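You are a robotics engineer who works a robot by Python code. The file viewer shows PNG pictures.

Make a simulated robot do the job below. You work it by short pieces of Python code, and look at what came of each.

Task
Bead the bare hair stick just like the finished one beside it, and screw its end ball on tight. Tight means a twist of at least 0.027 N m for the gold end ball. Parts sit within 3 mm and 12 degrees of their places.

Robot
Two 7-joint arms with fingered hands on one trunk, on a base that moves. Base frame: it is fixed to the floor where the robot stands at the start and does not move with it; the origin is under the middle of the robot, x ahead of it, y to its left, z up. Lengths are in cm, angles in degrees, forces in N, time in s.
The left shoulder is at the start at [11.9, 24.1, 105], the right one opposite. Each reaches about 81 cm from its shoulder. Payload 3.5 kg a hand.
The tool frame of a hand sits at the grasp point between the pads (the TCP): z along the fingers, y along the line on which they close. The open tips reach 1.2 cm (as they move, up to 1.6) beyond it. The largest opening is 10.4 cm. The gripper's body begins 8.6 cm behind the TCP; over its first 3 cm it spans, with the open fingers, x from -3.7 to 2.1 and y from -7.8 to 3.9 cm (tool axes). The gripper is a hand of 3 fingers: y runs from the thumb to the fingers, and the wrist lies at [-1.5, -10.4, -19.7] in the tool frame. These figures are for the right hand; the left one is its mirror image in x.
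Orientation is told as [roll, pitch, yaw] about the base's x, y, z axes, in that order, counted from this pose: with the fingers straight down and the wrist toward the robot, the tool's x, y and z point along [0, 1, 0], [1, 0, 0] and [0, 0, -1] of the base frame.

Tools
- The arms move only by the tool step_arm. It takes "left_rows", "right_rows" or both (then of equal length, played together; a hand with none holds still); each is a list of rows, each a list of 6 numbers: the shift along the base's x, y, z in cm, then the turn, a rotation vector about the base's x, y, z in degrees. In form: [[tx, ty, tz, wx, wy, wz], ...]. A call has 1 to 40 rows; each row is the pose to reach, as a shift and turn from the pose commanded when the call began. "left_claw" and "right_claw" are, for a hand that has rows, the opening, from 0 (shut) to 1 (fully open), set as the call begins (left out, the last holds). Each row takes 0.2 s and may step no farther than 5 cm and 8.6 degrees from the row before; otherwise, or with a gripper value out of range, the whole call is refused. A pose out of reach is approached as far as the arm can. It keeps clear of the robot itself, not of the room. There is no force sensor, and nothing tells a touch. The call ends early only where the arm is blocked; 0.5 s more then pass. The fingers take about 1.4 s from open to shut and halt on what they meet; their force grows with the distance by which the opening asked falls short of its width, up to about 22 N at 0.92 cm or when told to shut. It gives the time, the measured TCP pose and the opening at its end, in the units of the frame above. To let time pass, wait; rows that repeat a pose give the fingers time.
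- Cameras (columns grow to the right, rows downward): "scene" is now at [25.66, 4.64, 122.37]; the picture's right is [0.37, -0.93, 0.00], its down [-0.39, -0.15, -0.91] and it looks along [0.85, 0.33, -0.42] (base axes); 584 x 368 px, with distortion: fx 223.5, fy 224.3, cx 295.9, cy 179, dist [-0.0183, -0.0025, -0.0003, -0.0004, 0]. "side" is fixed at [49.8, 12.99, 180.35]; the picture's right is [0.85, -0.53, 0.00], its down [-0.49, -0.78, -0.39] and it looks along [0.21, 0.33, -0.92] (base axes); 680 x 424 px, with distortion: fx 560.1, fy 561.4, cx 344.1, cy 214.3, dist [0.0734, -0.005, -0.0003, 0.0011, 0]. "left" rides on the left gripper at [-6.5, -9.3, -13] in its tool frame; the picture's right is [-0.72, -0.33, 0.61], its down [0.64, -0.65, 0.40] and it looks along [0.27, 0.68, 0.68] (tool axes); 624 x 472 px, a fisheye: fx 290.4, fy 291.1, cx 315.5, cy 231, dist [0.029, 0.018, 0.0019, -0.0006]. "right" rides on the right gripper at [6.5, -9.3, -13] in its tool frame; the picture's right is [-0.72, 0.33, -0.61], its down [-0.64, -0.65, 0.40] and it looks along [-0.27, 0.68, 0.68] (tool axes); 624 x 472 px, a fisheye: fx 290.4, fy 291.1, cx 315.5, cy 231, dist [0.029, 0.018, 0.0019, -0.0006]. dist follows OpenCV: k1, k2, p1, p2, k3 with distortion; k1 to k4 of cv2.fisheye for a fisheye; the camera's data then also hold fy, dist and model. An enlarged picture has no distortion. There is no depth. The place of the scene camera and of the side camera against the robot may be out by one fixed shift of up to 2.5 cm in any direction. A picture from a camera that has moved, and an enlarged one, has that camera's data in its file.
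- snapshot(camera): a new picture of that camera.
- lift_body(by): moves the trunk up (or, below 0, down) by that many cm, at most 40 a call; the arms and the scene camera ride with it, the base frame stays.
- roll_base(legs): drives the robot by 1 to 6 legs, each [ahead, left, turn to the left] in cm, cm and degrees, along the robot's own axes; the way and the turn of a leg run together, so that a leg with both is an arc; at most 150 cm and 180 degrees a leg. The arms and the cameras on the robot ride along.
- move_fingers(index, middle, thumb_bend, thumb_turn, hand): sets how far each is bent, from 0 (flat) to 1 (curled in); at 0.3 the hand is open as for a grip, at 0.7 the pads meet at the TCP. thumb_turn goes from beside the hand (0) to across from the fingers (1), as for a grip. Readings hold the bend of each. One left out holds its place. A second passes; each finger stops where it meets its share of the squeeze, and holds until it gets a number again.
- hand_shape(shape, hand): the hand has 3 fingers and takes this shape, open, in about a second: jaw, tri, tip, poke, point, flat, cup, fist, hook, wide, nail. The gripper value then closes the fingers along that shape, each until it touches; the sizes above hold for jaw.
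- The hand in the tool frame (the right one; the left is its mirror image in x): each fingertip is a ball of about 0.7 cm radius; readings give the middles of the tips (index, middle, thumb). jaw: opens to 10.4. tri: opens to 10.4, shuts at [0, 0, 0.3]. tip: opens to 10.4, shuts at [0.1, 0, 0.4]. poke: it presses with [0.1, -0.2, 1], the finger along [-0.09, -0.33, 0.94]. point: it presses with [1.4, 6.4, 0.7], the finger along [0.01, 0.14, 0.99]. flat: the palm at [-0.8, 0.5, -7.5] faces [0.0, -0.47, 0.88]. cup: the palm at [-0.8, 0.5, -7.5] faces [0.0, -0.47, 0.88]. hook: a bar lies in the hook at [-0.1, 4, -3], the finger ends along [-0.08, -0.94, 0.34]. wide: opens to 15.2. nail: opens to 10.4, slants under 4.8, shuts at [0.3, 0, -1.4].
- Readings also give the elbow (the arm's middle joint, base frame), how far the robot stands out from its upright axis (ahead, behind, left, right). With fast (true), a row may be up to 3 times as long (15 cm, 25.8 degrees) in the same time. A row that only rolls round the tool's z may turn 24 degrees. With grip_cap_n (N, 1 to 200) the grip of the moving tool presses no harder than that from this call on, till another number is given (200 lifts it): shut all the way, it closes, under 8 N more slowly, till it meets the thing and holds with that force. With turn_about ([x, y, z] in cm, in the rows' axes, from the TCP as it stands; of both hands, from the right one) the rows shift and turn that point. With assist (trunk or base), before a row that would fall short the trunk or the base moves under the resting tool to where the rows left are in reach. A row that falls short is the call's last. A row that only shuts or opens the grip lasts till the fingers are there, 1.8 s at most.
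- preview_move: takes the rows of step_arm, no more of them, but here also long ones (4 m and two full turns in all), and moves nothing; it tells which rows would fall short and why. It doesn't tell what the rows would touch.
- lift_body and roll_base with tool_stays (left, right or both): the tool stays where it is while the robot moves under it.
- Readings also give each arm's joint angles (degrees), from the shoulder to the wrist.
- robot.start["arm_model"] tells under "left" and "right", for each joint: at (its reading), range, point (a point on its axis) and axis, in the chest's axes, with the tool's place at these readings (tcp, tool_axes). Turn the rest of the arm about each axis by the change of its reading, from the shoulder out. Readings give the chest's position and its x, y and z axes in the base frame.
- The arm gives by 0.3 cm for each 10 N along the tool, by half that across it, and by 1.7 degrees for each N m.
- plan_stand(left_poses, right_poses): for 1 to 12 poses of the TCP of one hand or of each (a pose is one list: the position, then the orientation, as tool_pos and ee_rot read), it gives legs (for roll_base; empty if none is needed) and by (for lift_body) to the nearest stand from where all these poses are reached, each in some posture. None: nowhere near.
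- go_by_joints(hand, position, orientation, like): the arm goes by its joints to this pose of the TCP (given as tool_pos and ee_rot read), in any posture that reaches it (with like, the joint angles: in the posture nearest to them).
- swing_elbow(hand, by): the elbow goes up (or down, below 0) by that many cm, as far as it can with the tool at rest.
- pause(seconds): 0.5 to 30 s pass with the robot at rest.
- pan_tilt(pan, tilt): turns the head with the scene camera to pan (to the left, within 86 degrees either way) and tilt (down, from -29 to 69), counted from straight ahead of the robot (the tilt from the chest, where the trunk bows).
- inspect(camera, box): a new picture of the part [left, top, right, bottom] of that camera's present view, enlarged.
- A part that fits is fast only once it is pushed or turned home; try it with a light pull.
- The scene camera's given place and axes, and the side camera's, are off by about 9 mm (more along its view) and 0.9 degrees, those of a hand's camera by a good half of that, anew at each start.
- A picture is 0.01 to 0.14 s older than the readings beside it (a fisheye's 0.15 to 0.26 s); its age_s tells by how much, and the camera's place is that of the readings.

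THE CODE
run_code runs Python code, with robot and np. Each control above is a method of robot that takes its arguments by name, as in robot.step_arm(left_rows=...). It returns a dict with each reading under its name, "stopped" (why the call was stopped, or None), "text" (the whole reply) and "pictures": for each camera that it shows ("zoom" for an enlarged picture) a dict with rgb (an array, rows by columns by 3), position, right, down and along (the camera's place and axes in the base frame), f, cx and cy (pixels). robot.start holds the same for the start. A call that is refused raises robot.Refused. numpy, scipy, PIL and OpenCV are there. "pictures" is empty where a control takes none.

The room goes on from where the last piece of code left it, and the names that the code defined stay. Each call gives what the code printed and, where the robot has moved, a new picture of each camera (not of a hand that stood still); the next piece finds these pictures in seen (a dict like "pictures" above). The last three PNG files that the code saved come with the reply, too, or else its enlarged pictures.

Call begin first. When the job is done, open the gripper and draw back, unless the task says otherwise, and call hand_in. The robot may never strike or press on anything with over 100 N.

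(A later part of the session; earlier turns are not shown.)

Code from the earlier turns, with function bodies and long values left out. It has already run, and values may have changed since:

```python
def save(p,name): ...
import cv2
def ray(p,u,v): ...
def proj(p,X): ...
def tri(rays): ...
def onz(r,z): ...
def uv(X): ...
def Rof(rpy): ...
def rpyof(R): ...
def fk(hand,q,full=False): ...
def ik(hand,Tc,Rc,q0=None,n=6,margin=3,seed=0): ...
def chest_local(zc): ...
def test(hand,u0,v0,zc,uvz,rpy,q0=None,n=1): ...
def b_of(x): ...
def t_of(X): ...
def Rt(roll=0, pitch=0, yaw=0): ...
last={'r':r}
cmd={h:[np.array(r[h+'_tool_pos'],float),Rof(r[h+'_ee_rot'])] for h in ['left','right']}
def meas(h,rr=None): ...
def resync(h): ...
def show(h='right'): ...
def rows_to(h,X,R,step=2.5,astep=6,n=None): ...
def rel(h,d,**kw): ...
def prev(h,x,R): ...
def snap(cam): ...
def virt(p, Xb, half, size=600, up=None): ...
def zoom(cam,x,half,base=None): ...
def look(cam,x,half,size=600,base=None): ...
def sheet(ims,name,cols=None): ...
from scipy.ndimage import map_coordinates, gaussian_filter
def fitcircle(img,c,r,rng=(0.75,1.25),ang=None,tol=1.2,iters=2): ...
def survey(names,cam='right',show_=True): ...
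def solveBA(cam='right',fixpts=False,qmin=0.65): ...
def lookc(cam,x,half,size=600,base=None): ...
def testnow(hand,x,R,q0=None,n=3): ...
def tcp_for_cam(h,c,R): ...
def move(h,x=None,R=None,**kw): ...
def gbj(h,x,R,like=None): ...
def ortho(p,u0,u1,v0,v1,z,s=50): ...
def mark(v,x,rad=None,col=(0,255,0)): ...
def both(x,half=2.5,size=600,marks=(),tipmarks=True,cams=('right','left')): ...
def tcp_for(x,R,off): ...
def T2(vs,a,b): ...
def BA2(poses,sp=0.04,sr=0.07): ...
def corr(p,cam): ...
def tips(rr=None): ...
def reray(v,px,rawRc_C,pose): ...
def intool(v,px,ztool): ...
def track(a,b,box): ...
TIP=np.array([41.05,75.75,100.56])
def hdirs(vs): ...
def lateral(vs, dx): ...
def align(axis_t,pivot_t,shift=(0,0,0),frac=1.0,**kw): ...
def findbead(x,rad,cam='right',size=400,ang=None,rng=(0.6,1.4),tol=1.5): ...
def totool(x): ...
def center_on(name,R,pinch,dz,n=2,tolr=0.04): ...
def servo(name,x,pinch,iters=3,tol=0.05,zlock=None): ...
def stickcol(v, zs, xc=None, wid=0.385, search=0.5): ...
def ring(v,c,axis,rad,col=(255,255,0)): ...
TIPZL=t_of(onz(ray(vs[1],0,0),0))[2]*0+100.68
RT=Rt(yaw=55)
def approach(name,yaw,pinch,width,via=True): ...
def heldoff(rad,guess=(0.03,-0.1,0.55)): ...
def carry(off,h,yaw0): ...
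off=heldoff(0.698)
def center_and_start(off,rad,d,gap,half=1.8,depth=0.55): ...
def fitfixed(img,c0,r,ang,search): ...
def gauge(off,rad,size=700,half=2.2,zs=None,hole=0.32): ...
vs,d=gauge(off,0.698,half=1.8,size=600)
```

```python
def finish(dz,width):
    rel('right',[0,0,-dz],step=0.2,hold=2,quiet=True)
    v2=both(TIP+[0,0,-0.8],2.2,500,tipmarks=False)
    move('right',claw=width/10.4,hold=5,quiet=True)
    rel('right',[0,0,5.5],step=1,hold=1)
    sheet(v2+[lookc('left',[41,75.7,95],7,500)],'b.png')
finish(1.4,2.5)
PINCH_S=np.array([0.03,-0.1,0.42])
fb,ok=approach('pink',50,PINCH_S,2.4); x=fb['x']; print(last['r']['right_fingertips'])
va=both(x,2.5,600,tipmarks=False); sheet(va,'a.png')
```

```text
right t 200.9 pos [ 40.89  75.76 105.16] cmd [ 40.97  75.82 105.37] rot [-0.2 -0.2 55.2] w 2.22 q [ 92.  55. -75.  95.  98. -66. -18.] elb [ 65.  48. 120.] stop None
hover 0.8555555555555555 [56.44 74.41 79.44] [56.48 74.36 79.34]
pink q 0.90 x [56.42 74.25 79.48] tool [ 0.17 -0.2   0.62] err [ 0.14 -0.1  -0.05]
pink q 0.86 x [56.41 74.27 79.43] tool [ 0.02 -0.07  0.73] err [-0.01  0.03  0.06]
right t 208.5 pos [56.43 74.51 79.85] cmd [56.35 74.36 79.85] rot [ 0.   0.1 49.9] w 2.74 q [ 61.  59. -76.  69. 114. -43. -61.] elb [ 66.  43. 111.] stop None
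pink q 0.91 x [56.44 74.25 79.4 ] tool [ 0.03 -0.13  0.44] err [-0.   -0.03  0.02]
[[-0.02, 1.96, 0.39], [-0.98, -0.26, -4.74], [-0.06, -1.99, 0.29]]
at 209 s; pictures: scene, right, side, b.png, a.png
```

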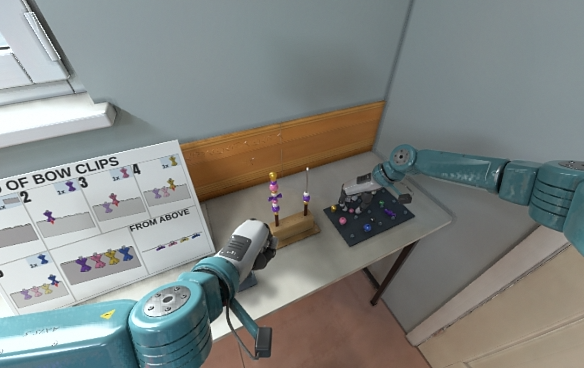

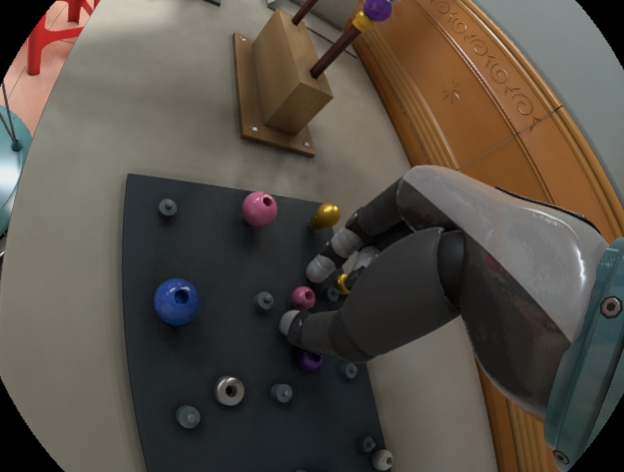

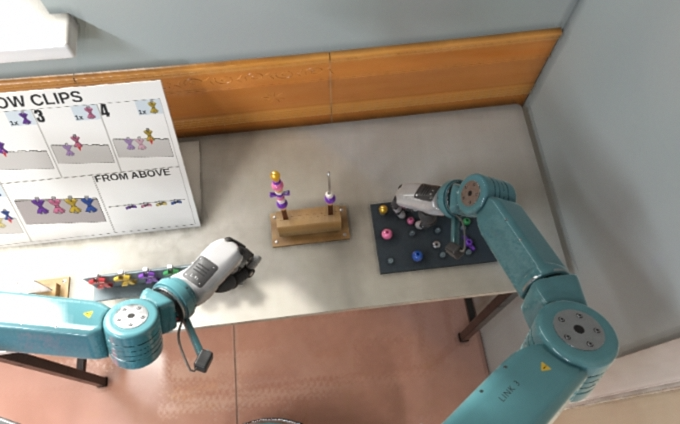

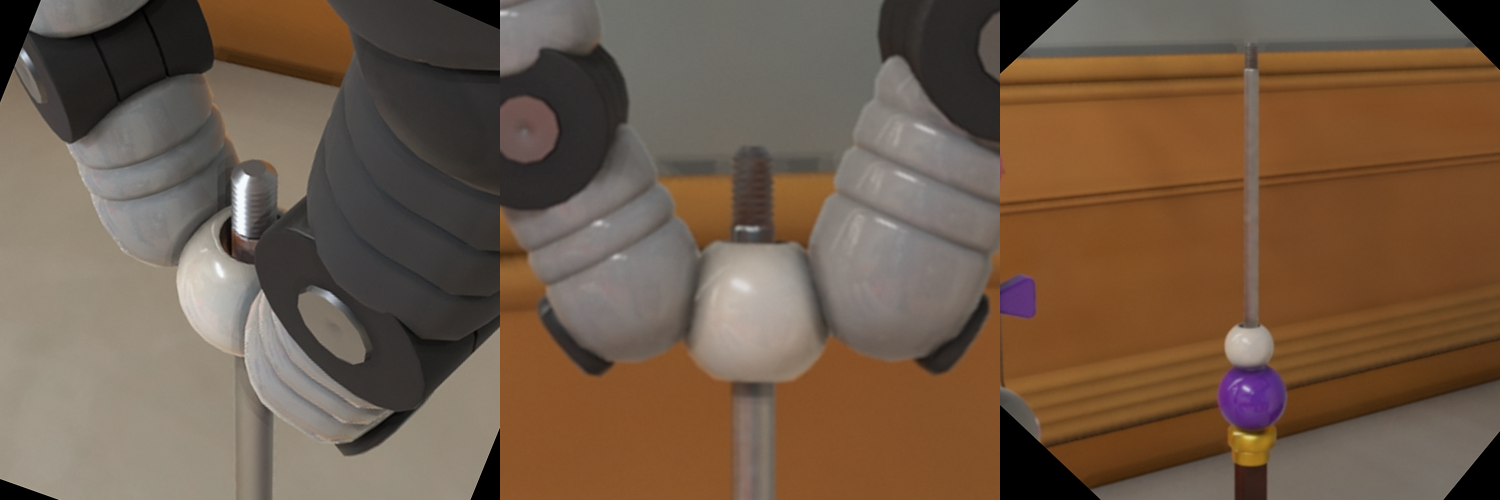

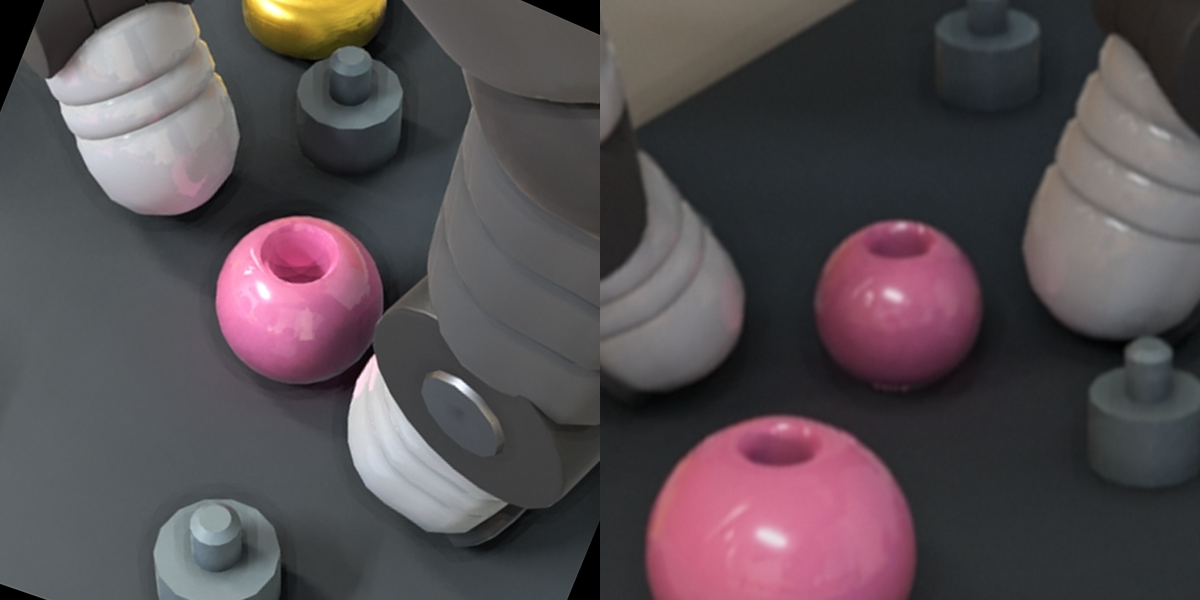

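```python
def pinch_lift(x,cap=3):
    r=move('right',claw=0,grip_cap_n=cap,hold=3); print(r['right_fingertips'])
    vb=both(x,2,450,tipmarks=False)
    r=rel('right',[0,0,0.9],step=0.25,hold=2)
    vc=both(x+[0,0,0.9],2,450,tipmarks=False)
    sheet(vb+vc,'b.png',4)
    return r
r=rel('right',[0,0,-0.06],hold=1,quiet=True)
r=pinch_lift(x)
off=heldoff(0.698)
if r['right_gripper_width']>0.4 and abs(off[2]-0.5)<0.3:
    r=carry(off,1.5,50)
    vs,d=gauge(off,0.698,half=1.8); sheet(vs,'a.png')
```

```text
right t 210.4 pos [56.31 74.37 79.81] cmd [56.35 74.36 79.79] rot [ 0.   0.1 49.9] w 0.68 q [ 61.  60. -76.  69. 114. -43. -61.] elb [ 67.  43. 111.] stop None
[[0.15, 0.91, 0.53], [-0.86, -0.36, -5.22], [0.02, -1.41, 0.33]]
right t 211.7 pos [56.3  74.39 80.62] cmd [56.35 74.36 80.69] rot [ 0.1  0.2 49.9] w 0.69 q [ 62.  60. -76.  70. 113. -44. -60.] elb [ 67.  43. 111.] stop None
held at [ 0.09 -0.28  0.47] q 1.0
right t 219.3 pos [ 40.82  75.78 102.42] cmd [ 40.87  75.99 102.53] rot [-0.2  0.1 55.2] w 0.71 q [ 89.  55. -75.  95.  97. -63. -18.] elb [ 65.  48. 118.] stop None
right q 2.60 stick 0.082 dx -0.137 | left q 1.80 stick 0.006 dx -0.020 | offset [-0.11 -0.11  0.  ] centre over tip 1.30
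at 219 s; pictures: scene, right, side, b.png, a.png
```

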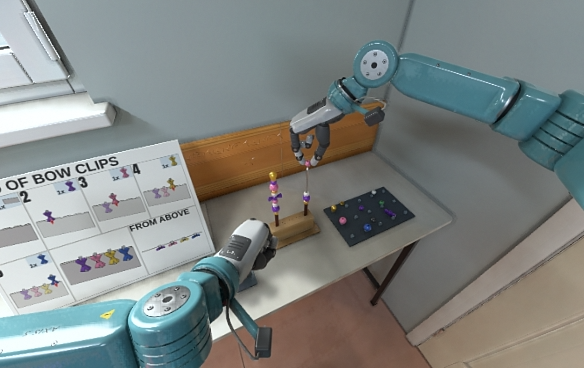

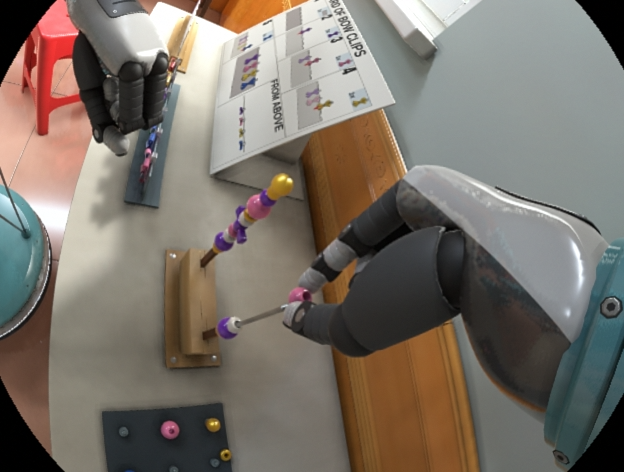

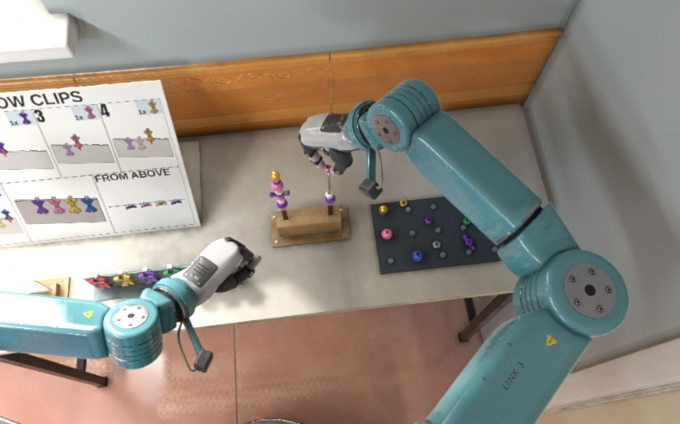

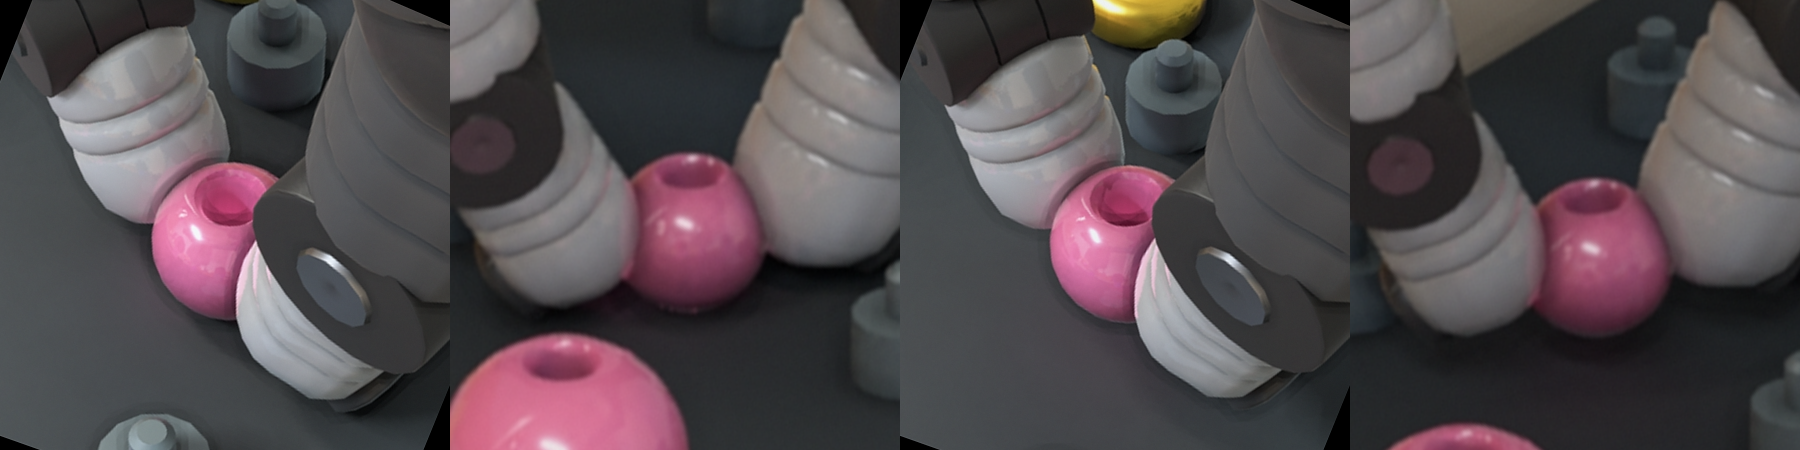

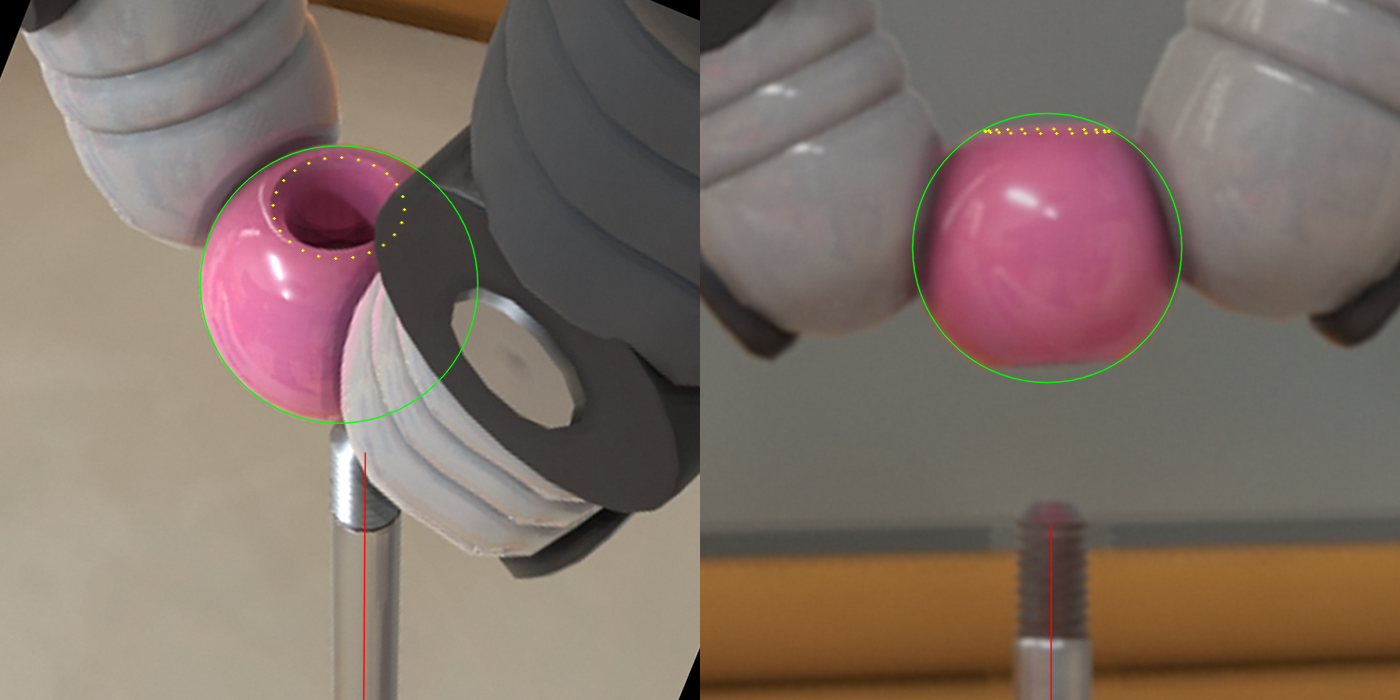

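```python
center_and_start(off,0.698,d,0.70)
```

```text
right q 2.72 stick 0.066 dx 0.017 | left q 1.92 stick 0.014 dx -0.035 | offset [-0.    0.06  0.  ] centre over tip 0.76
right q 2.70 stick 0.014 dx 0.102 | left q 1.95 stick 0.018 dx 0.049 | offset [0.09 0.04 0.  ] centre over tip 0.77
right q 2.72 stick -0.066 dx 0.100 | left q 1.98 stick 0.018 dx 0.045 | offset [0.09 0.05 0.  ] centre over tip 0.77
right q 2.58 stick 0.006 dx -0.041 | left q 1.90 stick 0.022 dx -0.038 | offset [-0.04  0.    0.  ] centre over tip 0.77
right t 223.8 pos [ 40.69  75.94 101.15] cmd [ 40.83  75.98 101.28] rot [-0.2  0.1 55.2] w 0.77 q [ 87.  55. -75.  95.  96. -62. -18.] elb [ 65.  48. 118.] stop None
right q 2.50 stick 0.070 dx -0.058 | left q 1.89 stick 0.018 dx -0.004 | offset [-0.04 -0.05  0.  ] centre over tip 0.08
at 224 s; pictures: scene, right, side, a.png
```

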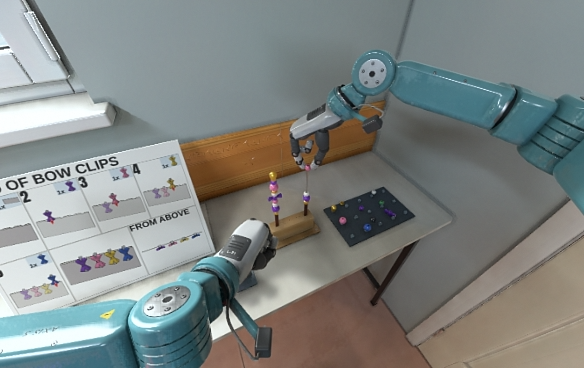

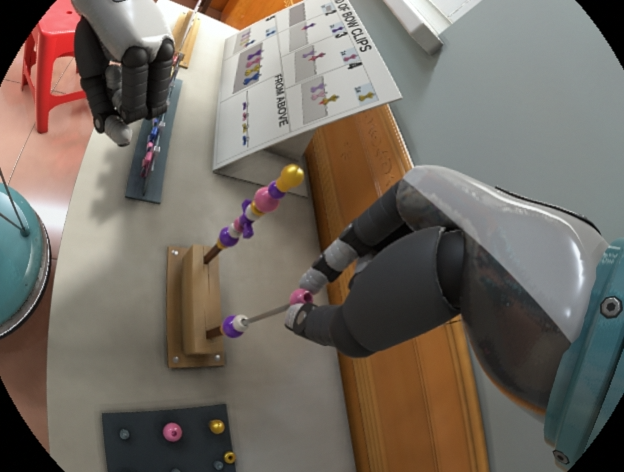

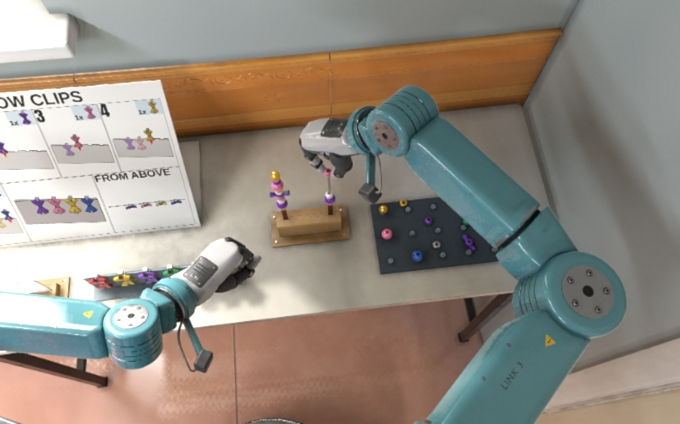

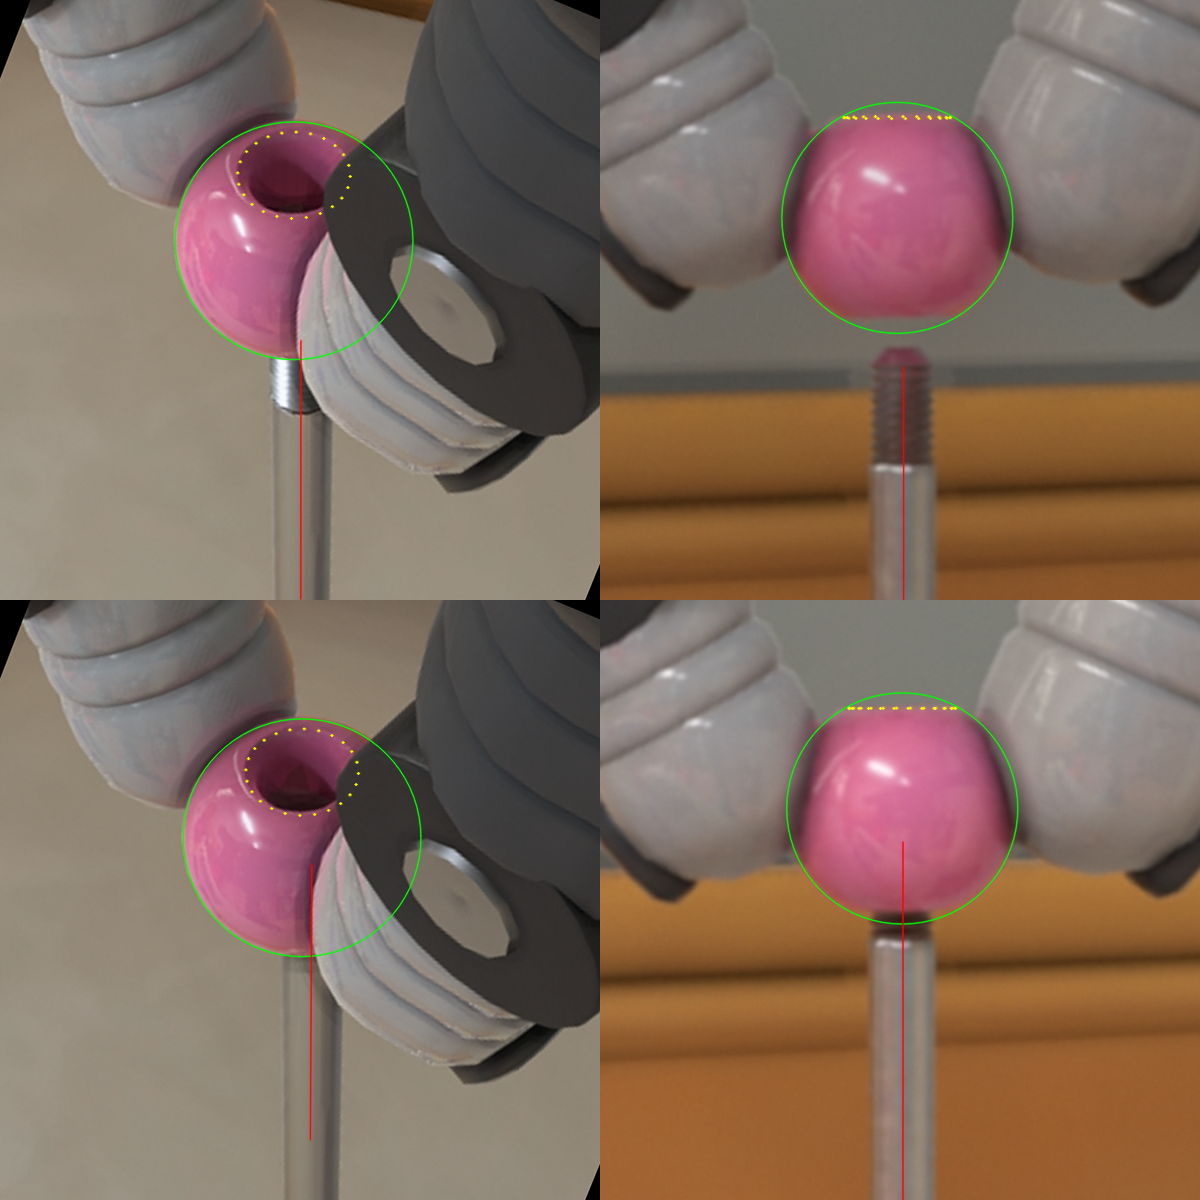

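```python
r=rel('right',[0.03,0.03,0],quiet=True)
finish(1.4,2.5)
r=move('right',[56,72,104],Rt(yaw=10),quiet=True)
r=move('right',[66.6,68.6,92],Rt(yaw=-20))
Rp=Rt(yaw=-71)
print(prev('right',[66.6,68.6,84],Rp))
print(testnow('right',[66.6,68.6,79.8],Rp))
```

```text
right t 230.1 pos [ 40.73  76.08 105.26] cmd [ 40.86  76.01 105.38] rot [-0.1  0.1 55.2] w 2.39 q [ 92.  54. -74.  94.  98. -66. -18.] elb [ 65.  48. 120.] stop None
right t 233.9 pos [66.62 68.66 91.73] cmd [66.6 68.6 92. ] rot [  0.2   0.2 -19.8] w 2.39 q [ 72.  87. -82. 108.  52. -50.  58.] elb [ 72.  33. 120.] stop None
every row is in reach
right fingertips at the last pose, as now bent (base frame): [[91.9, 32.2, 83.5], [89.4, 31.6, 88.6], [87.8, 32.7, 83.6]]
[(array([ 47.,  63., -64.,  93.,  30., -81., 109.]), array([ 68.,  40., 109.])), (array([  45.,   62.,  -61.,   93., -151.,   82.,  -72.]), array([ 67.,  39., 109.]))]
at 234 s; pictures: scene, right, side, b.png
```

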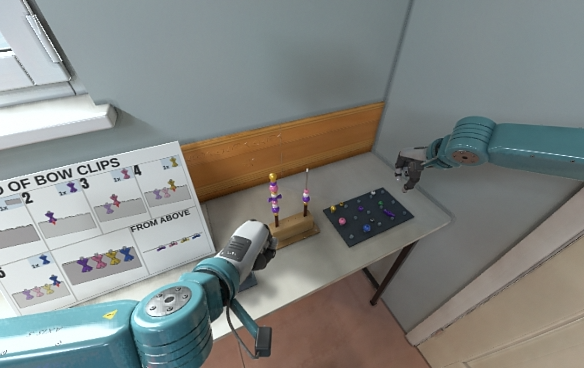

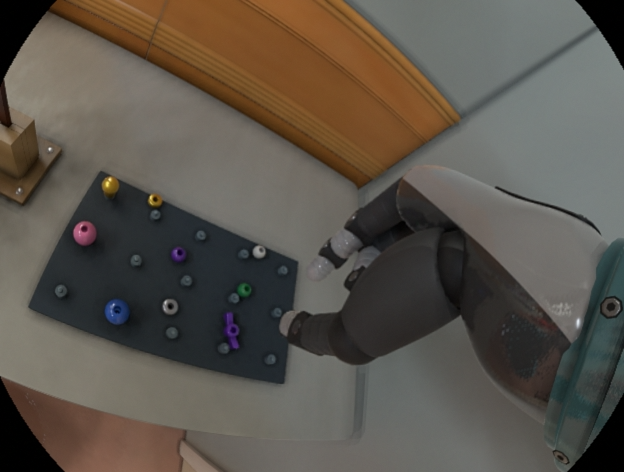

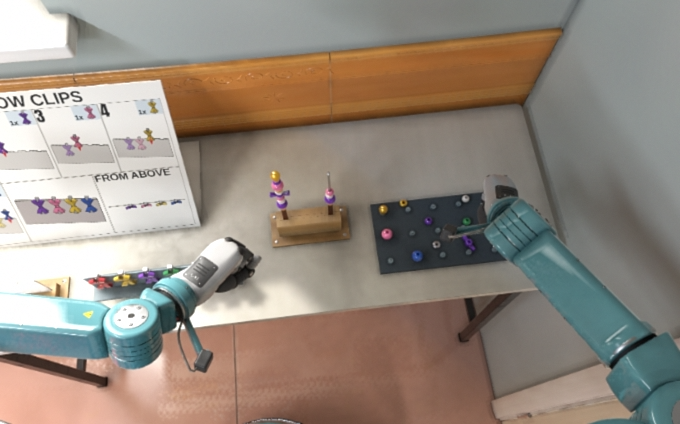

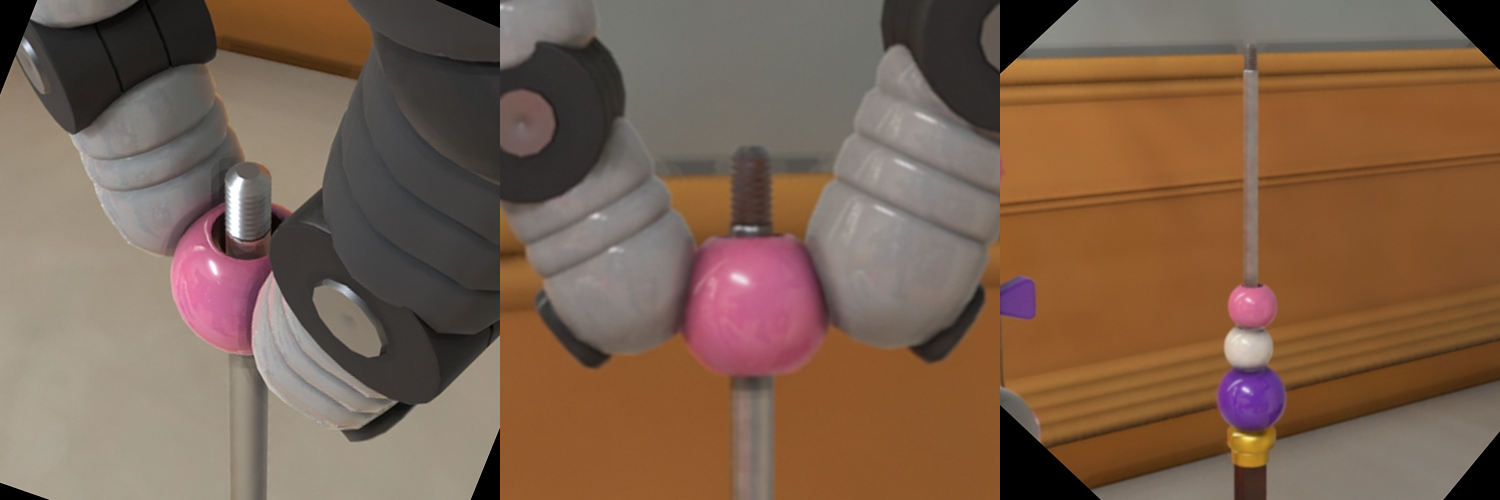

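```python
xb=np.array([66.6,68.6,79.38])
r=move('right',tcp_for(xb+[0,0,6],Rp,PINCH_S),Rp)
r=move('right',tcp_for(xb+[0,0,1.7],Rp,PINCH_S),Rp,step=1.2,hold=2)
z=corr(zoom('right',xb,3.2,corr(snap('right'),'right')),'right')
o=ortho(z,63.6,69.6,65.6,71.6,79.98,120)
vs=both(xb,2.5,720,tipmarks=False)
for v in vs: ring(v,xb+[0,0,0.6],[0,0,1],0.32); ring(v,xb+[0,0,-0.5],[0,0,1],0.65,(0,255,0))
sheet([o]+vs,'a.png')
```

```text
right t 236.1 pos [66.74 68.51 85.57] cmd [66.7 68.6 85.8] rot [  0.1   0.2 -71.1] w 2.39 q [ 72.  70. -88. 101.  41. -83. 113.] elb [ 69.  40. 115.] stop None
right t 237.4 pos [66.63 68.54 81.32] cmd [66.7 68.6 81.5] rot [  0.1   0.1 -71. ] w 2.39 q [ 67.  66. -89.  96.  38. -78. 116.] elb [ 69.  42. 114.] stop None
at 237 s; pictures: scene, right, side
```

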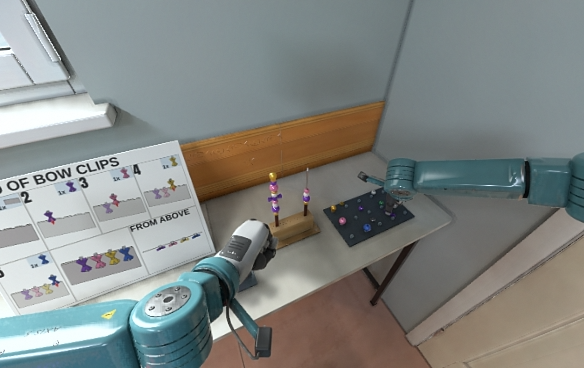

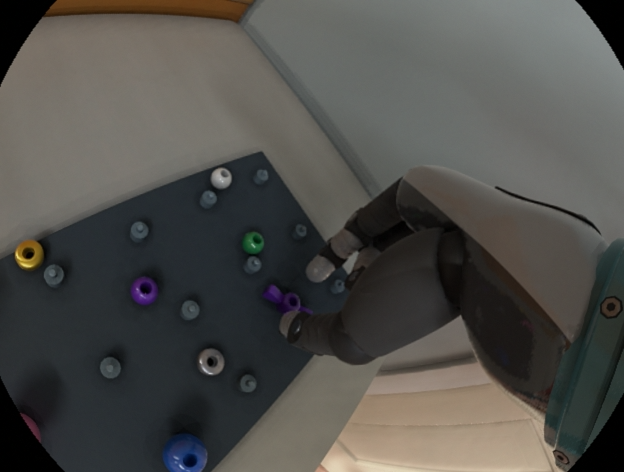

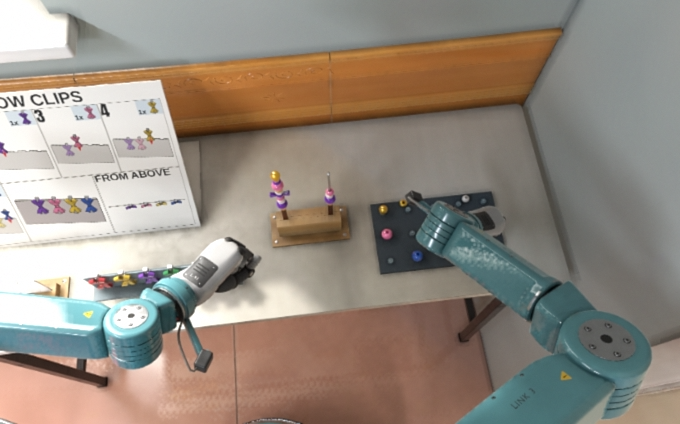

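```python
sheet([o],'b.png'); sheet(vs,'a.png')
```

```text
at 237 s; pictures: b.png, a.png
```

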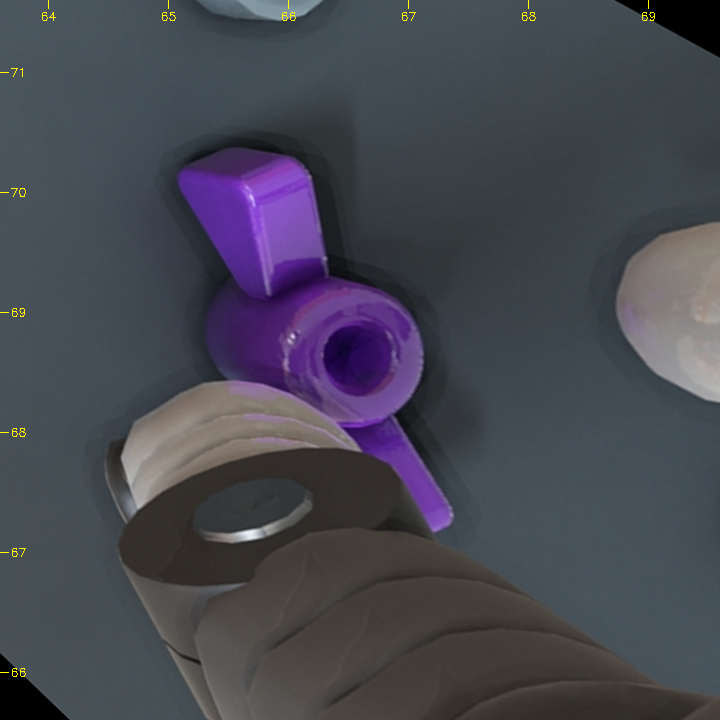

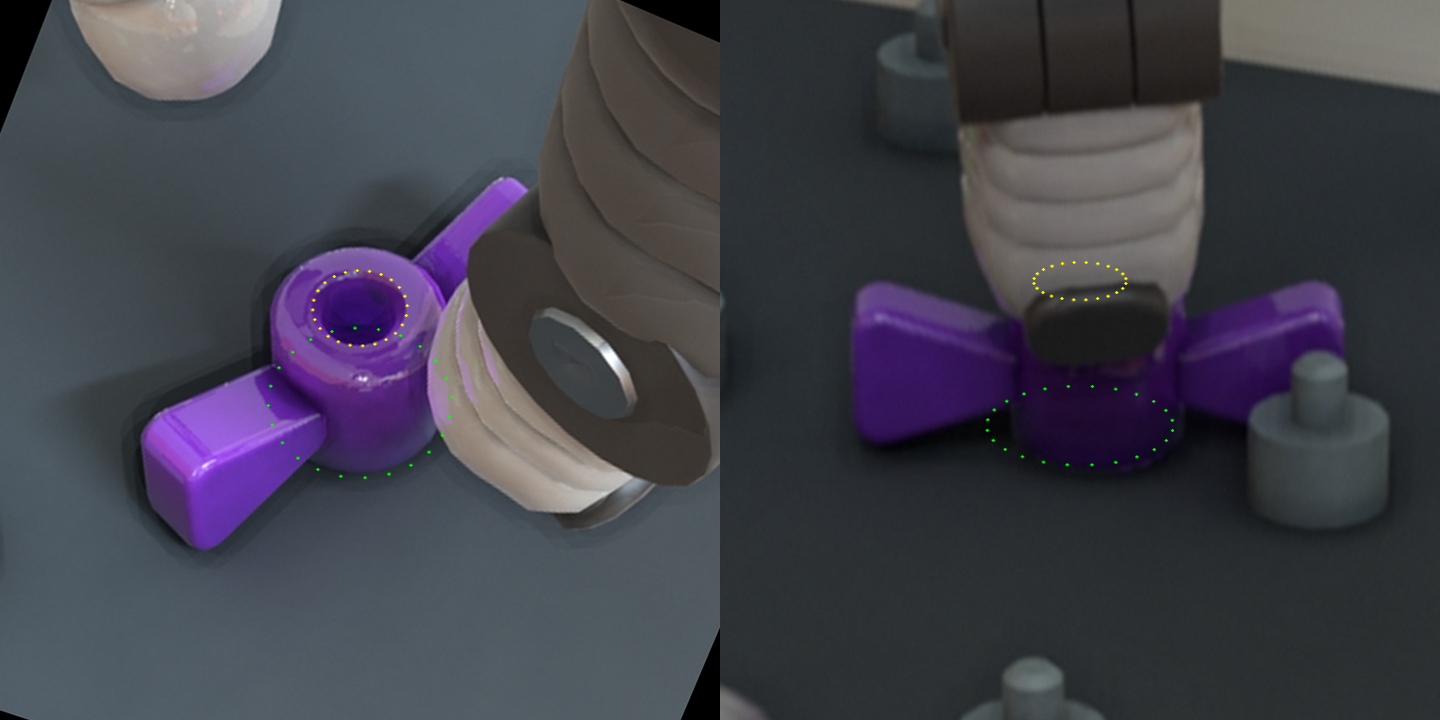

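```python
xb=np.array([66.58,68.57,79.4])
r=move('right',tcp_for(xb,Rp,PINCH_S),Rp,step=0.4,hold=2)
vs=both(xb,2.5,720,tipmarks=False)
for v in vs: ring(v,xb+[0,0,0.58],[0,0,1],0.32); ring(v,xb+[0,0,-0.5],[0,0,1],0.6,(0,255,0))
sheet(vs,'a.png')
```

```text
right t 238.9 pos [66.64 68.51 79.85] cmd [66.68 68.57 79.82] rot [  0.1   0.  -71. ] w 2.4 q [ 68.  65. -92.  94.  37. -76. 117.] elb [ 68.  42. 113.] stop None
at 239 s; pictures: scene, right, side, a.png
```

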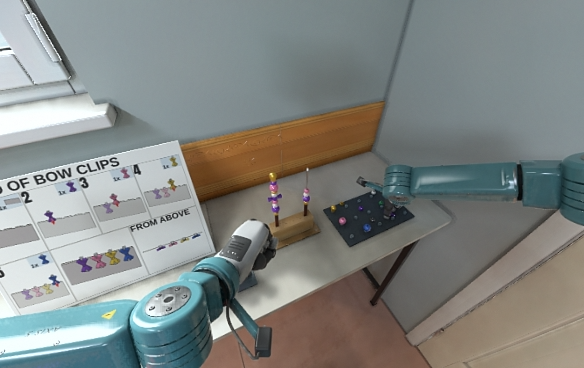

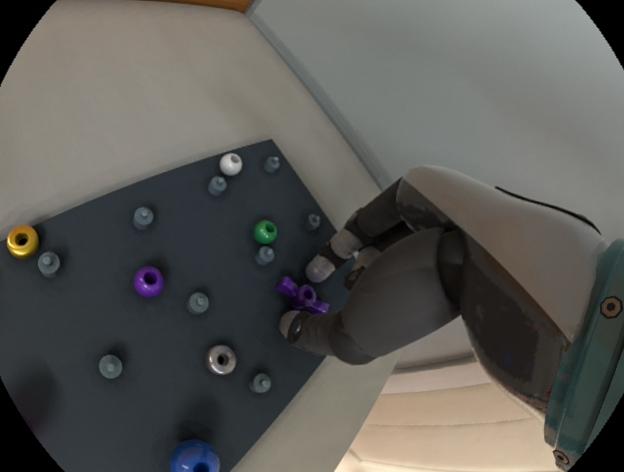

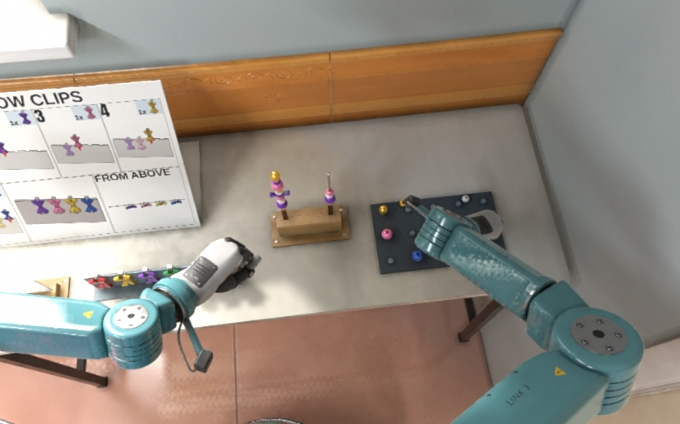

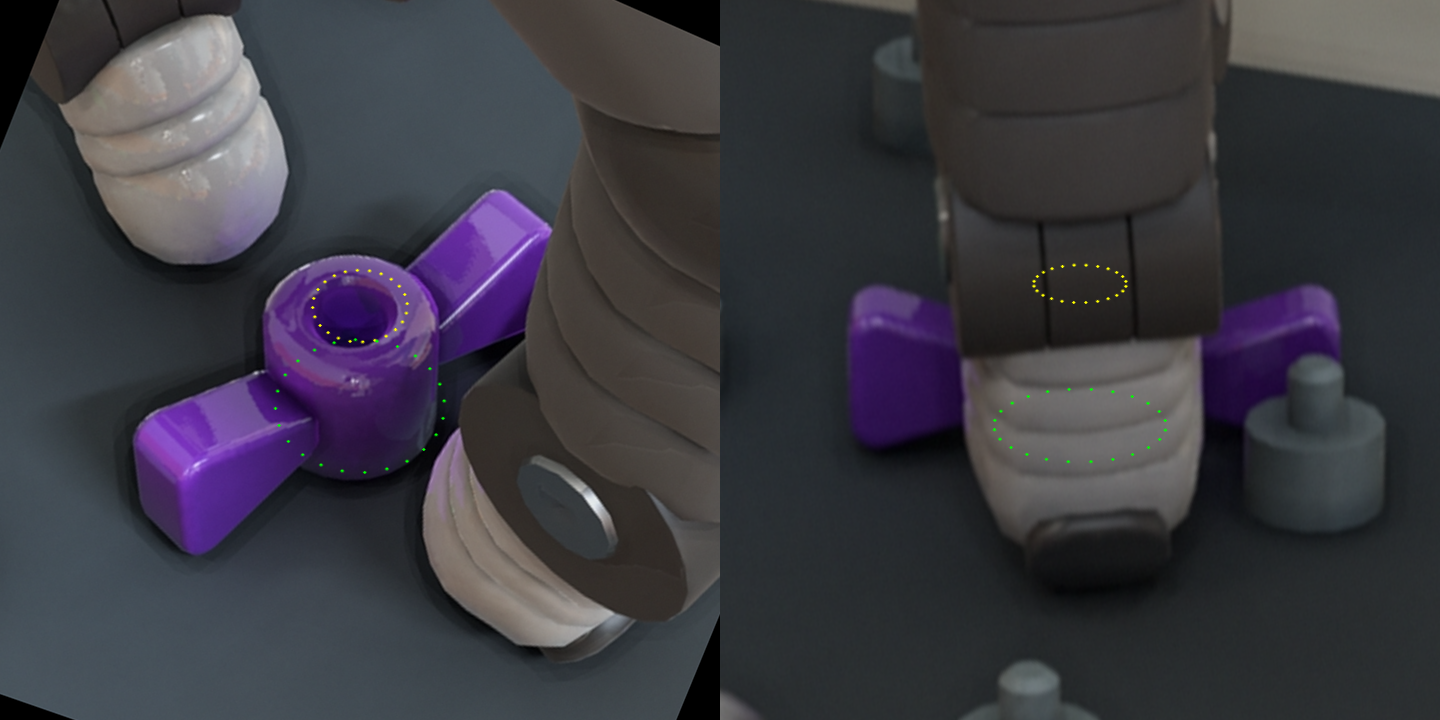

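```python
r=pinch_lift(xb)
```

```text
right t 240.6 pos [66.63 68.53 79.86] cmd [66.68 68.57 79.82] rot [  0.1   0.  -71. ] w 0.63 q [ 68.  65. -92.  94.  37. -76. 117.] elb [ 68.  42. 113.] stop None
[[0.04, 0.89, 0.39], [-0.91, -0.33, -5.24], [0.03, -1.3, 0.26]]
right t 241.9 pos [66.6  68.63 80.71] cmd [66.68 68.57 80.72] rot [  0.2   0.1 -70.8] w 0.6 q [ 68.  66. -91.  95.  38. -77. 117.] elb [ 68.  41. 113.] stop None
at 242 s; pictures: scene, right, side, b.png
```

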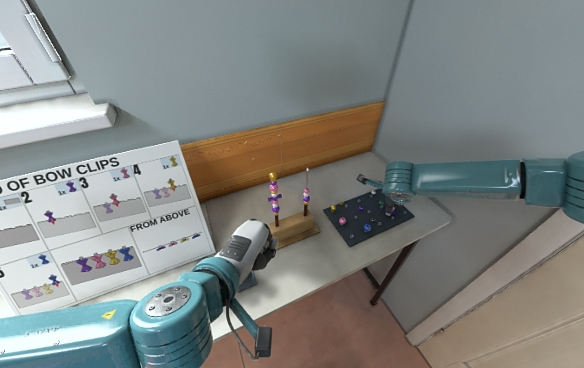

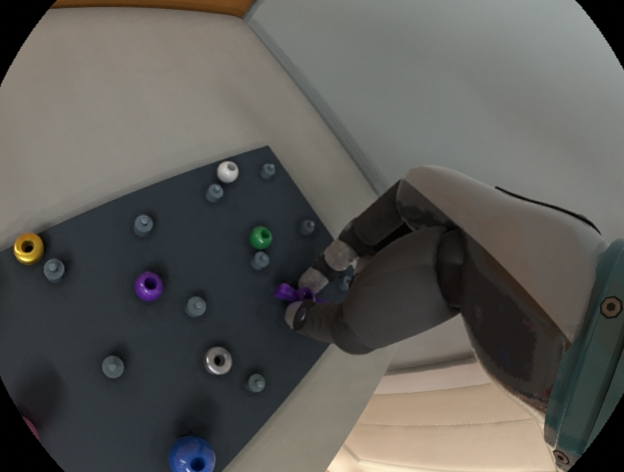

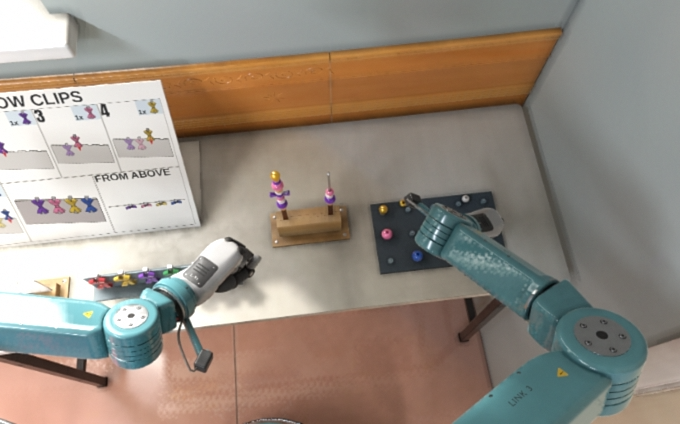

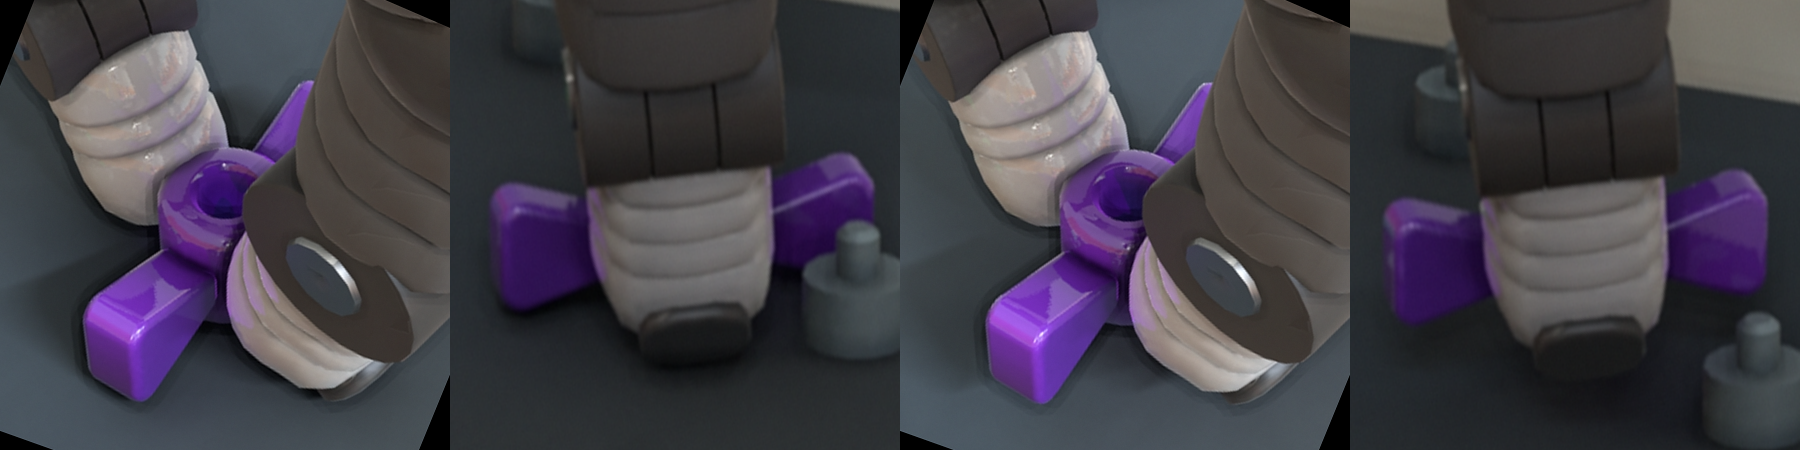

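```python
off=np.array([0.05,-0.2,0.45])
r=rel('right',[0,0,4],step=1,quiet=True)
r=move('right',[63,69,95],Rt(yaw=-25),step=2,quiet=True)
r=move('right',[54,73,105],Rt(yaw=25),step=2,quiet=True)
r=move('right',tcp_for(TIP+[0,0,5],RT,off),RT,step=2,quiet=True)
r=move('right',tcp_for(TIP+[0,0,1.6],RT,off),RT,step=0.7,hold=2)
vs=both(TIP+[0,0,0.9],2.2,770,tipmarks=False); sheet(vs,'a.png')
```

```text
right t 250.7 pos [ 40.84  75.86 102.36] cmd [ 40.91  75.91 102.61] rot [-0.1 -0.1 55.1] w 0.6 q [ 90.  56. -77.  95.  97. -62. -18.] elb [ 65.  48. 119.] stop None
at 251 s; pictures: scene, right, side, a.png
```

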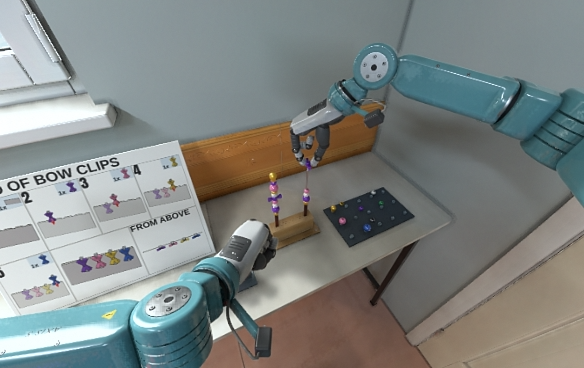

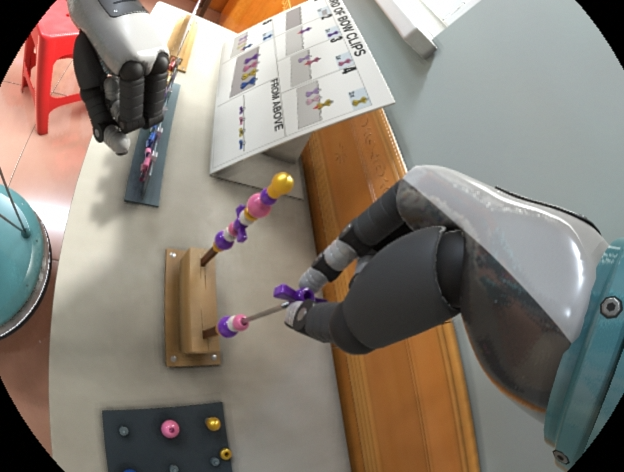

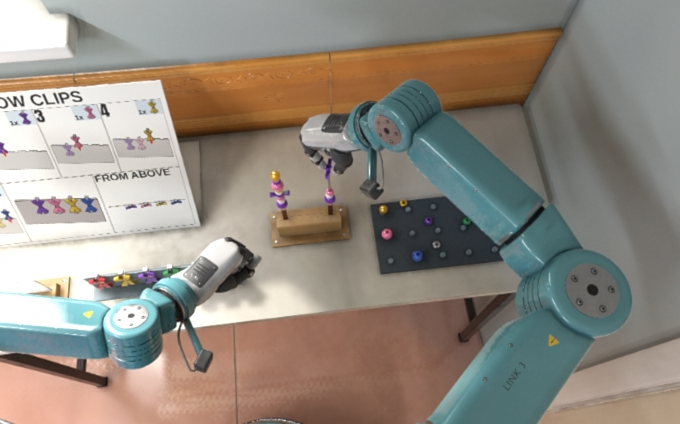

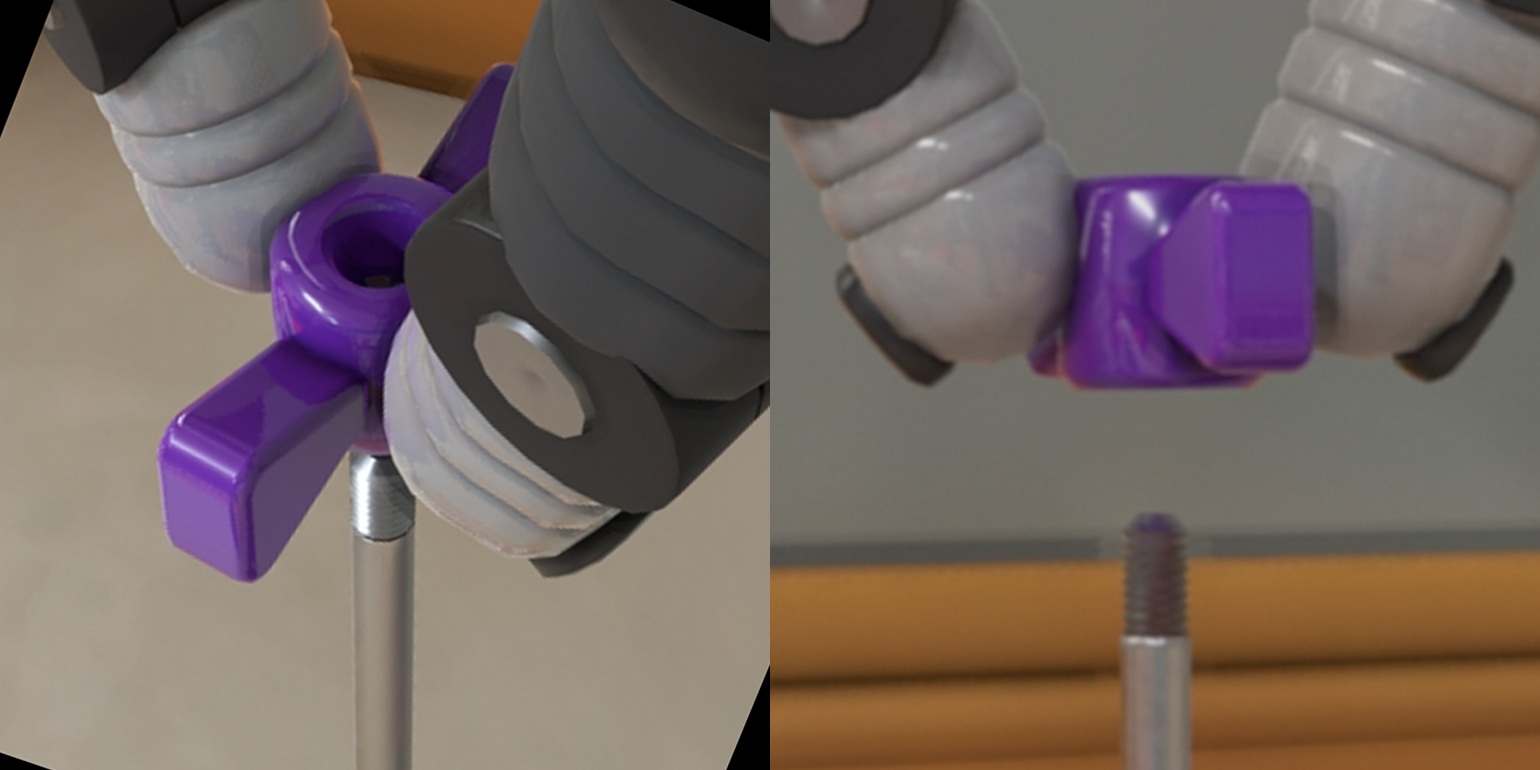

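```python
d=lateral(vs,[-0.025,0.07]); print(d)
r=rel('right',-d+[0,0,-0.52],step=0.3,hold=2)
vs=both(TIP+[0,0,0.6],1.8,630,tipmarks=False); sheet(vs,'a.png')
```

```text
[ 0.01 -0.11  0.  ]
right t 251.6 pos [ 40.77  75.99 101.85] cmd [ 40.91  76.01 102.09] rot [-0.1 -0.1 55.1] w 0.6 q [ 89.  55. -77.  95.  97. -61. -19.] elb [ 65.  48. 119.] stop None
at 252 s; pictures: scene, right, side, a.png
```

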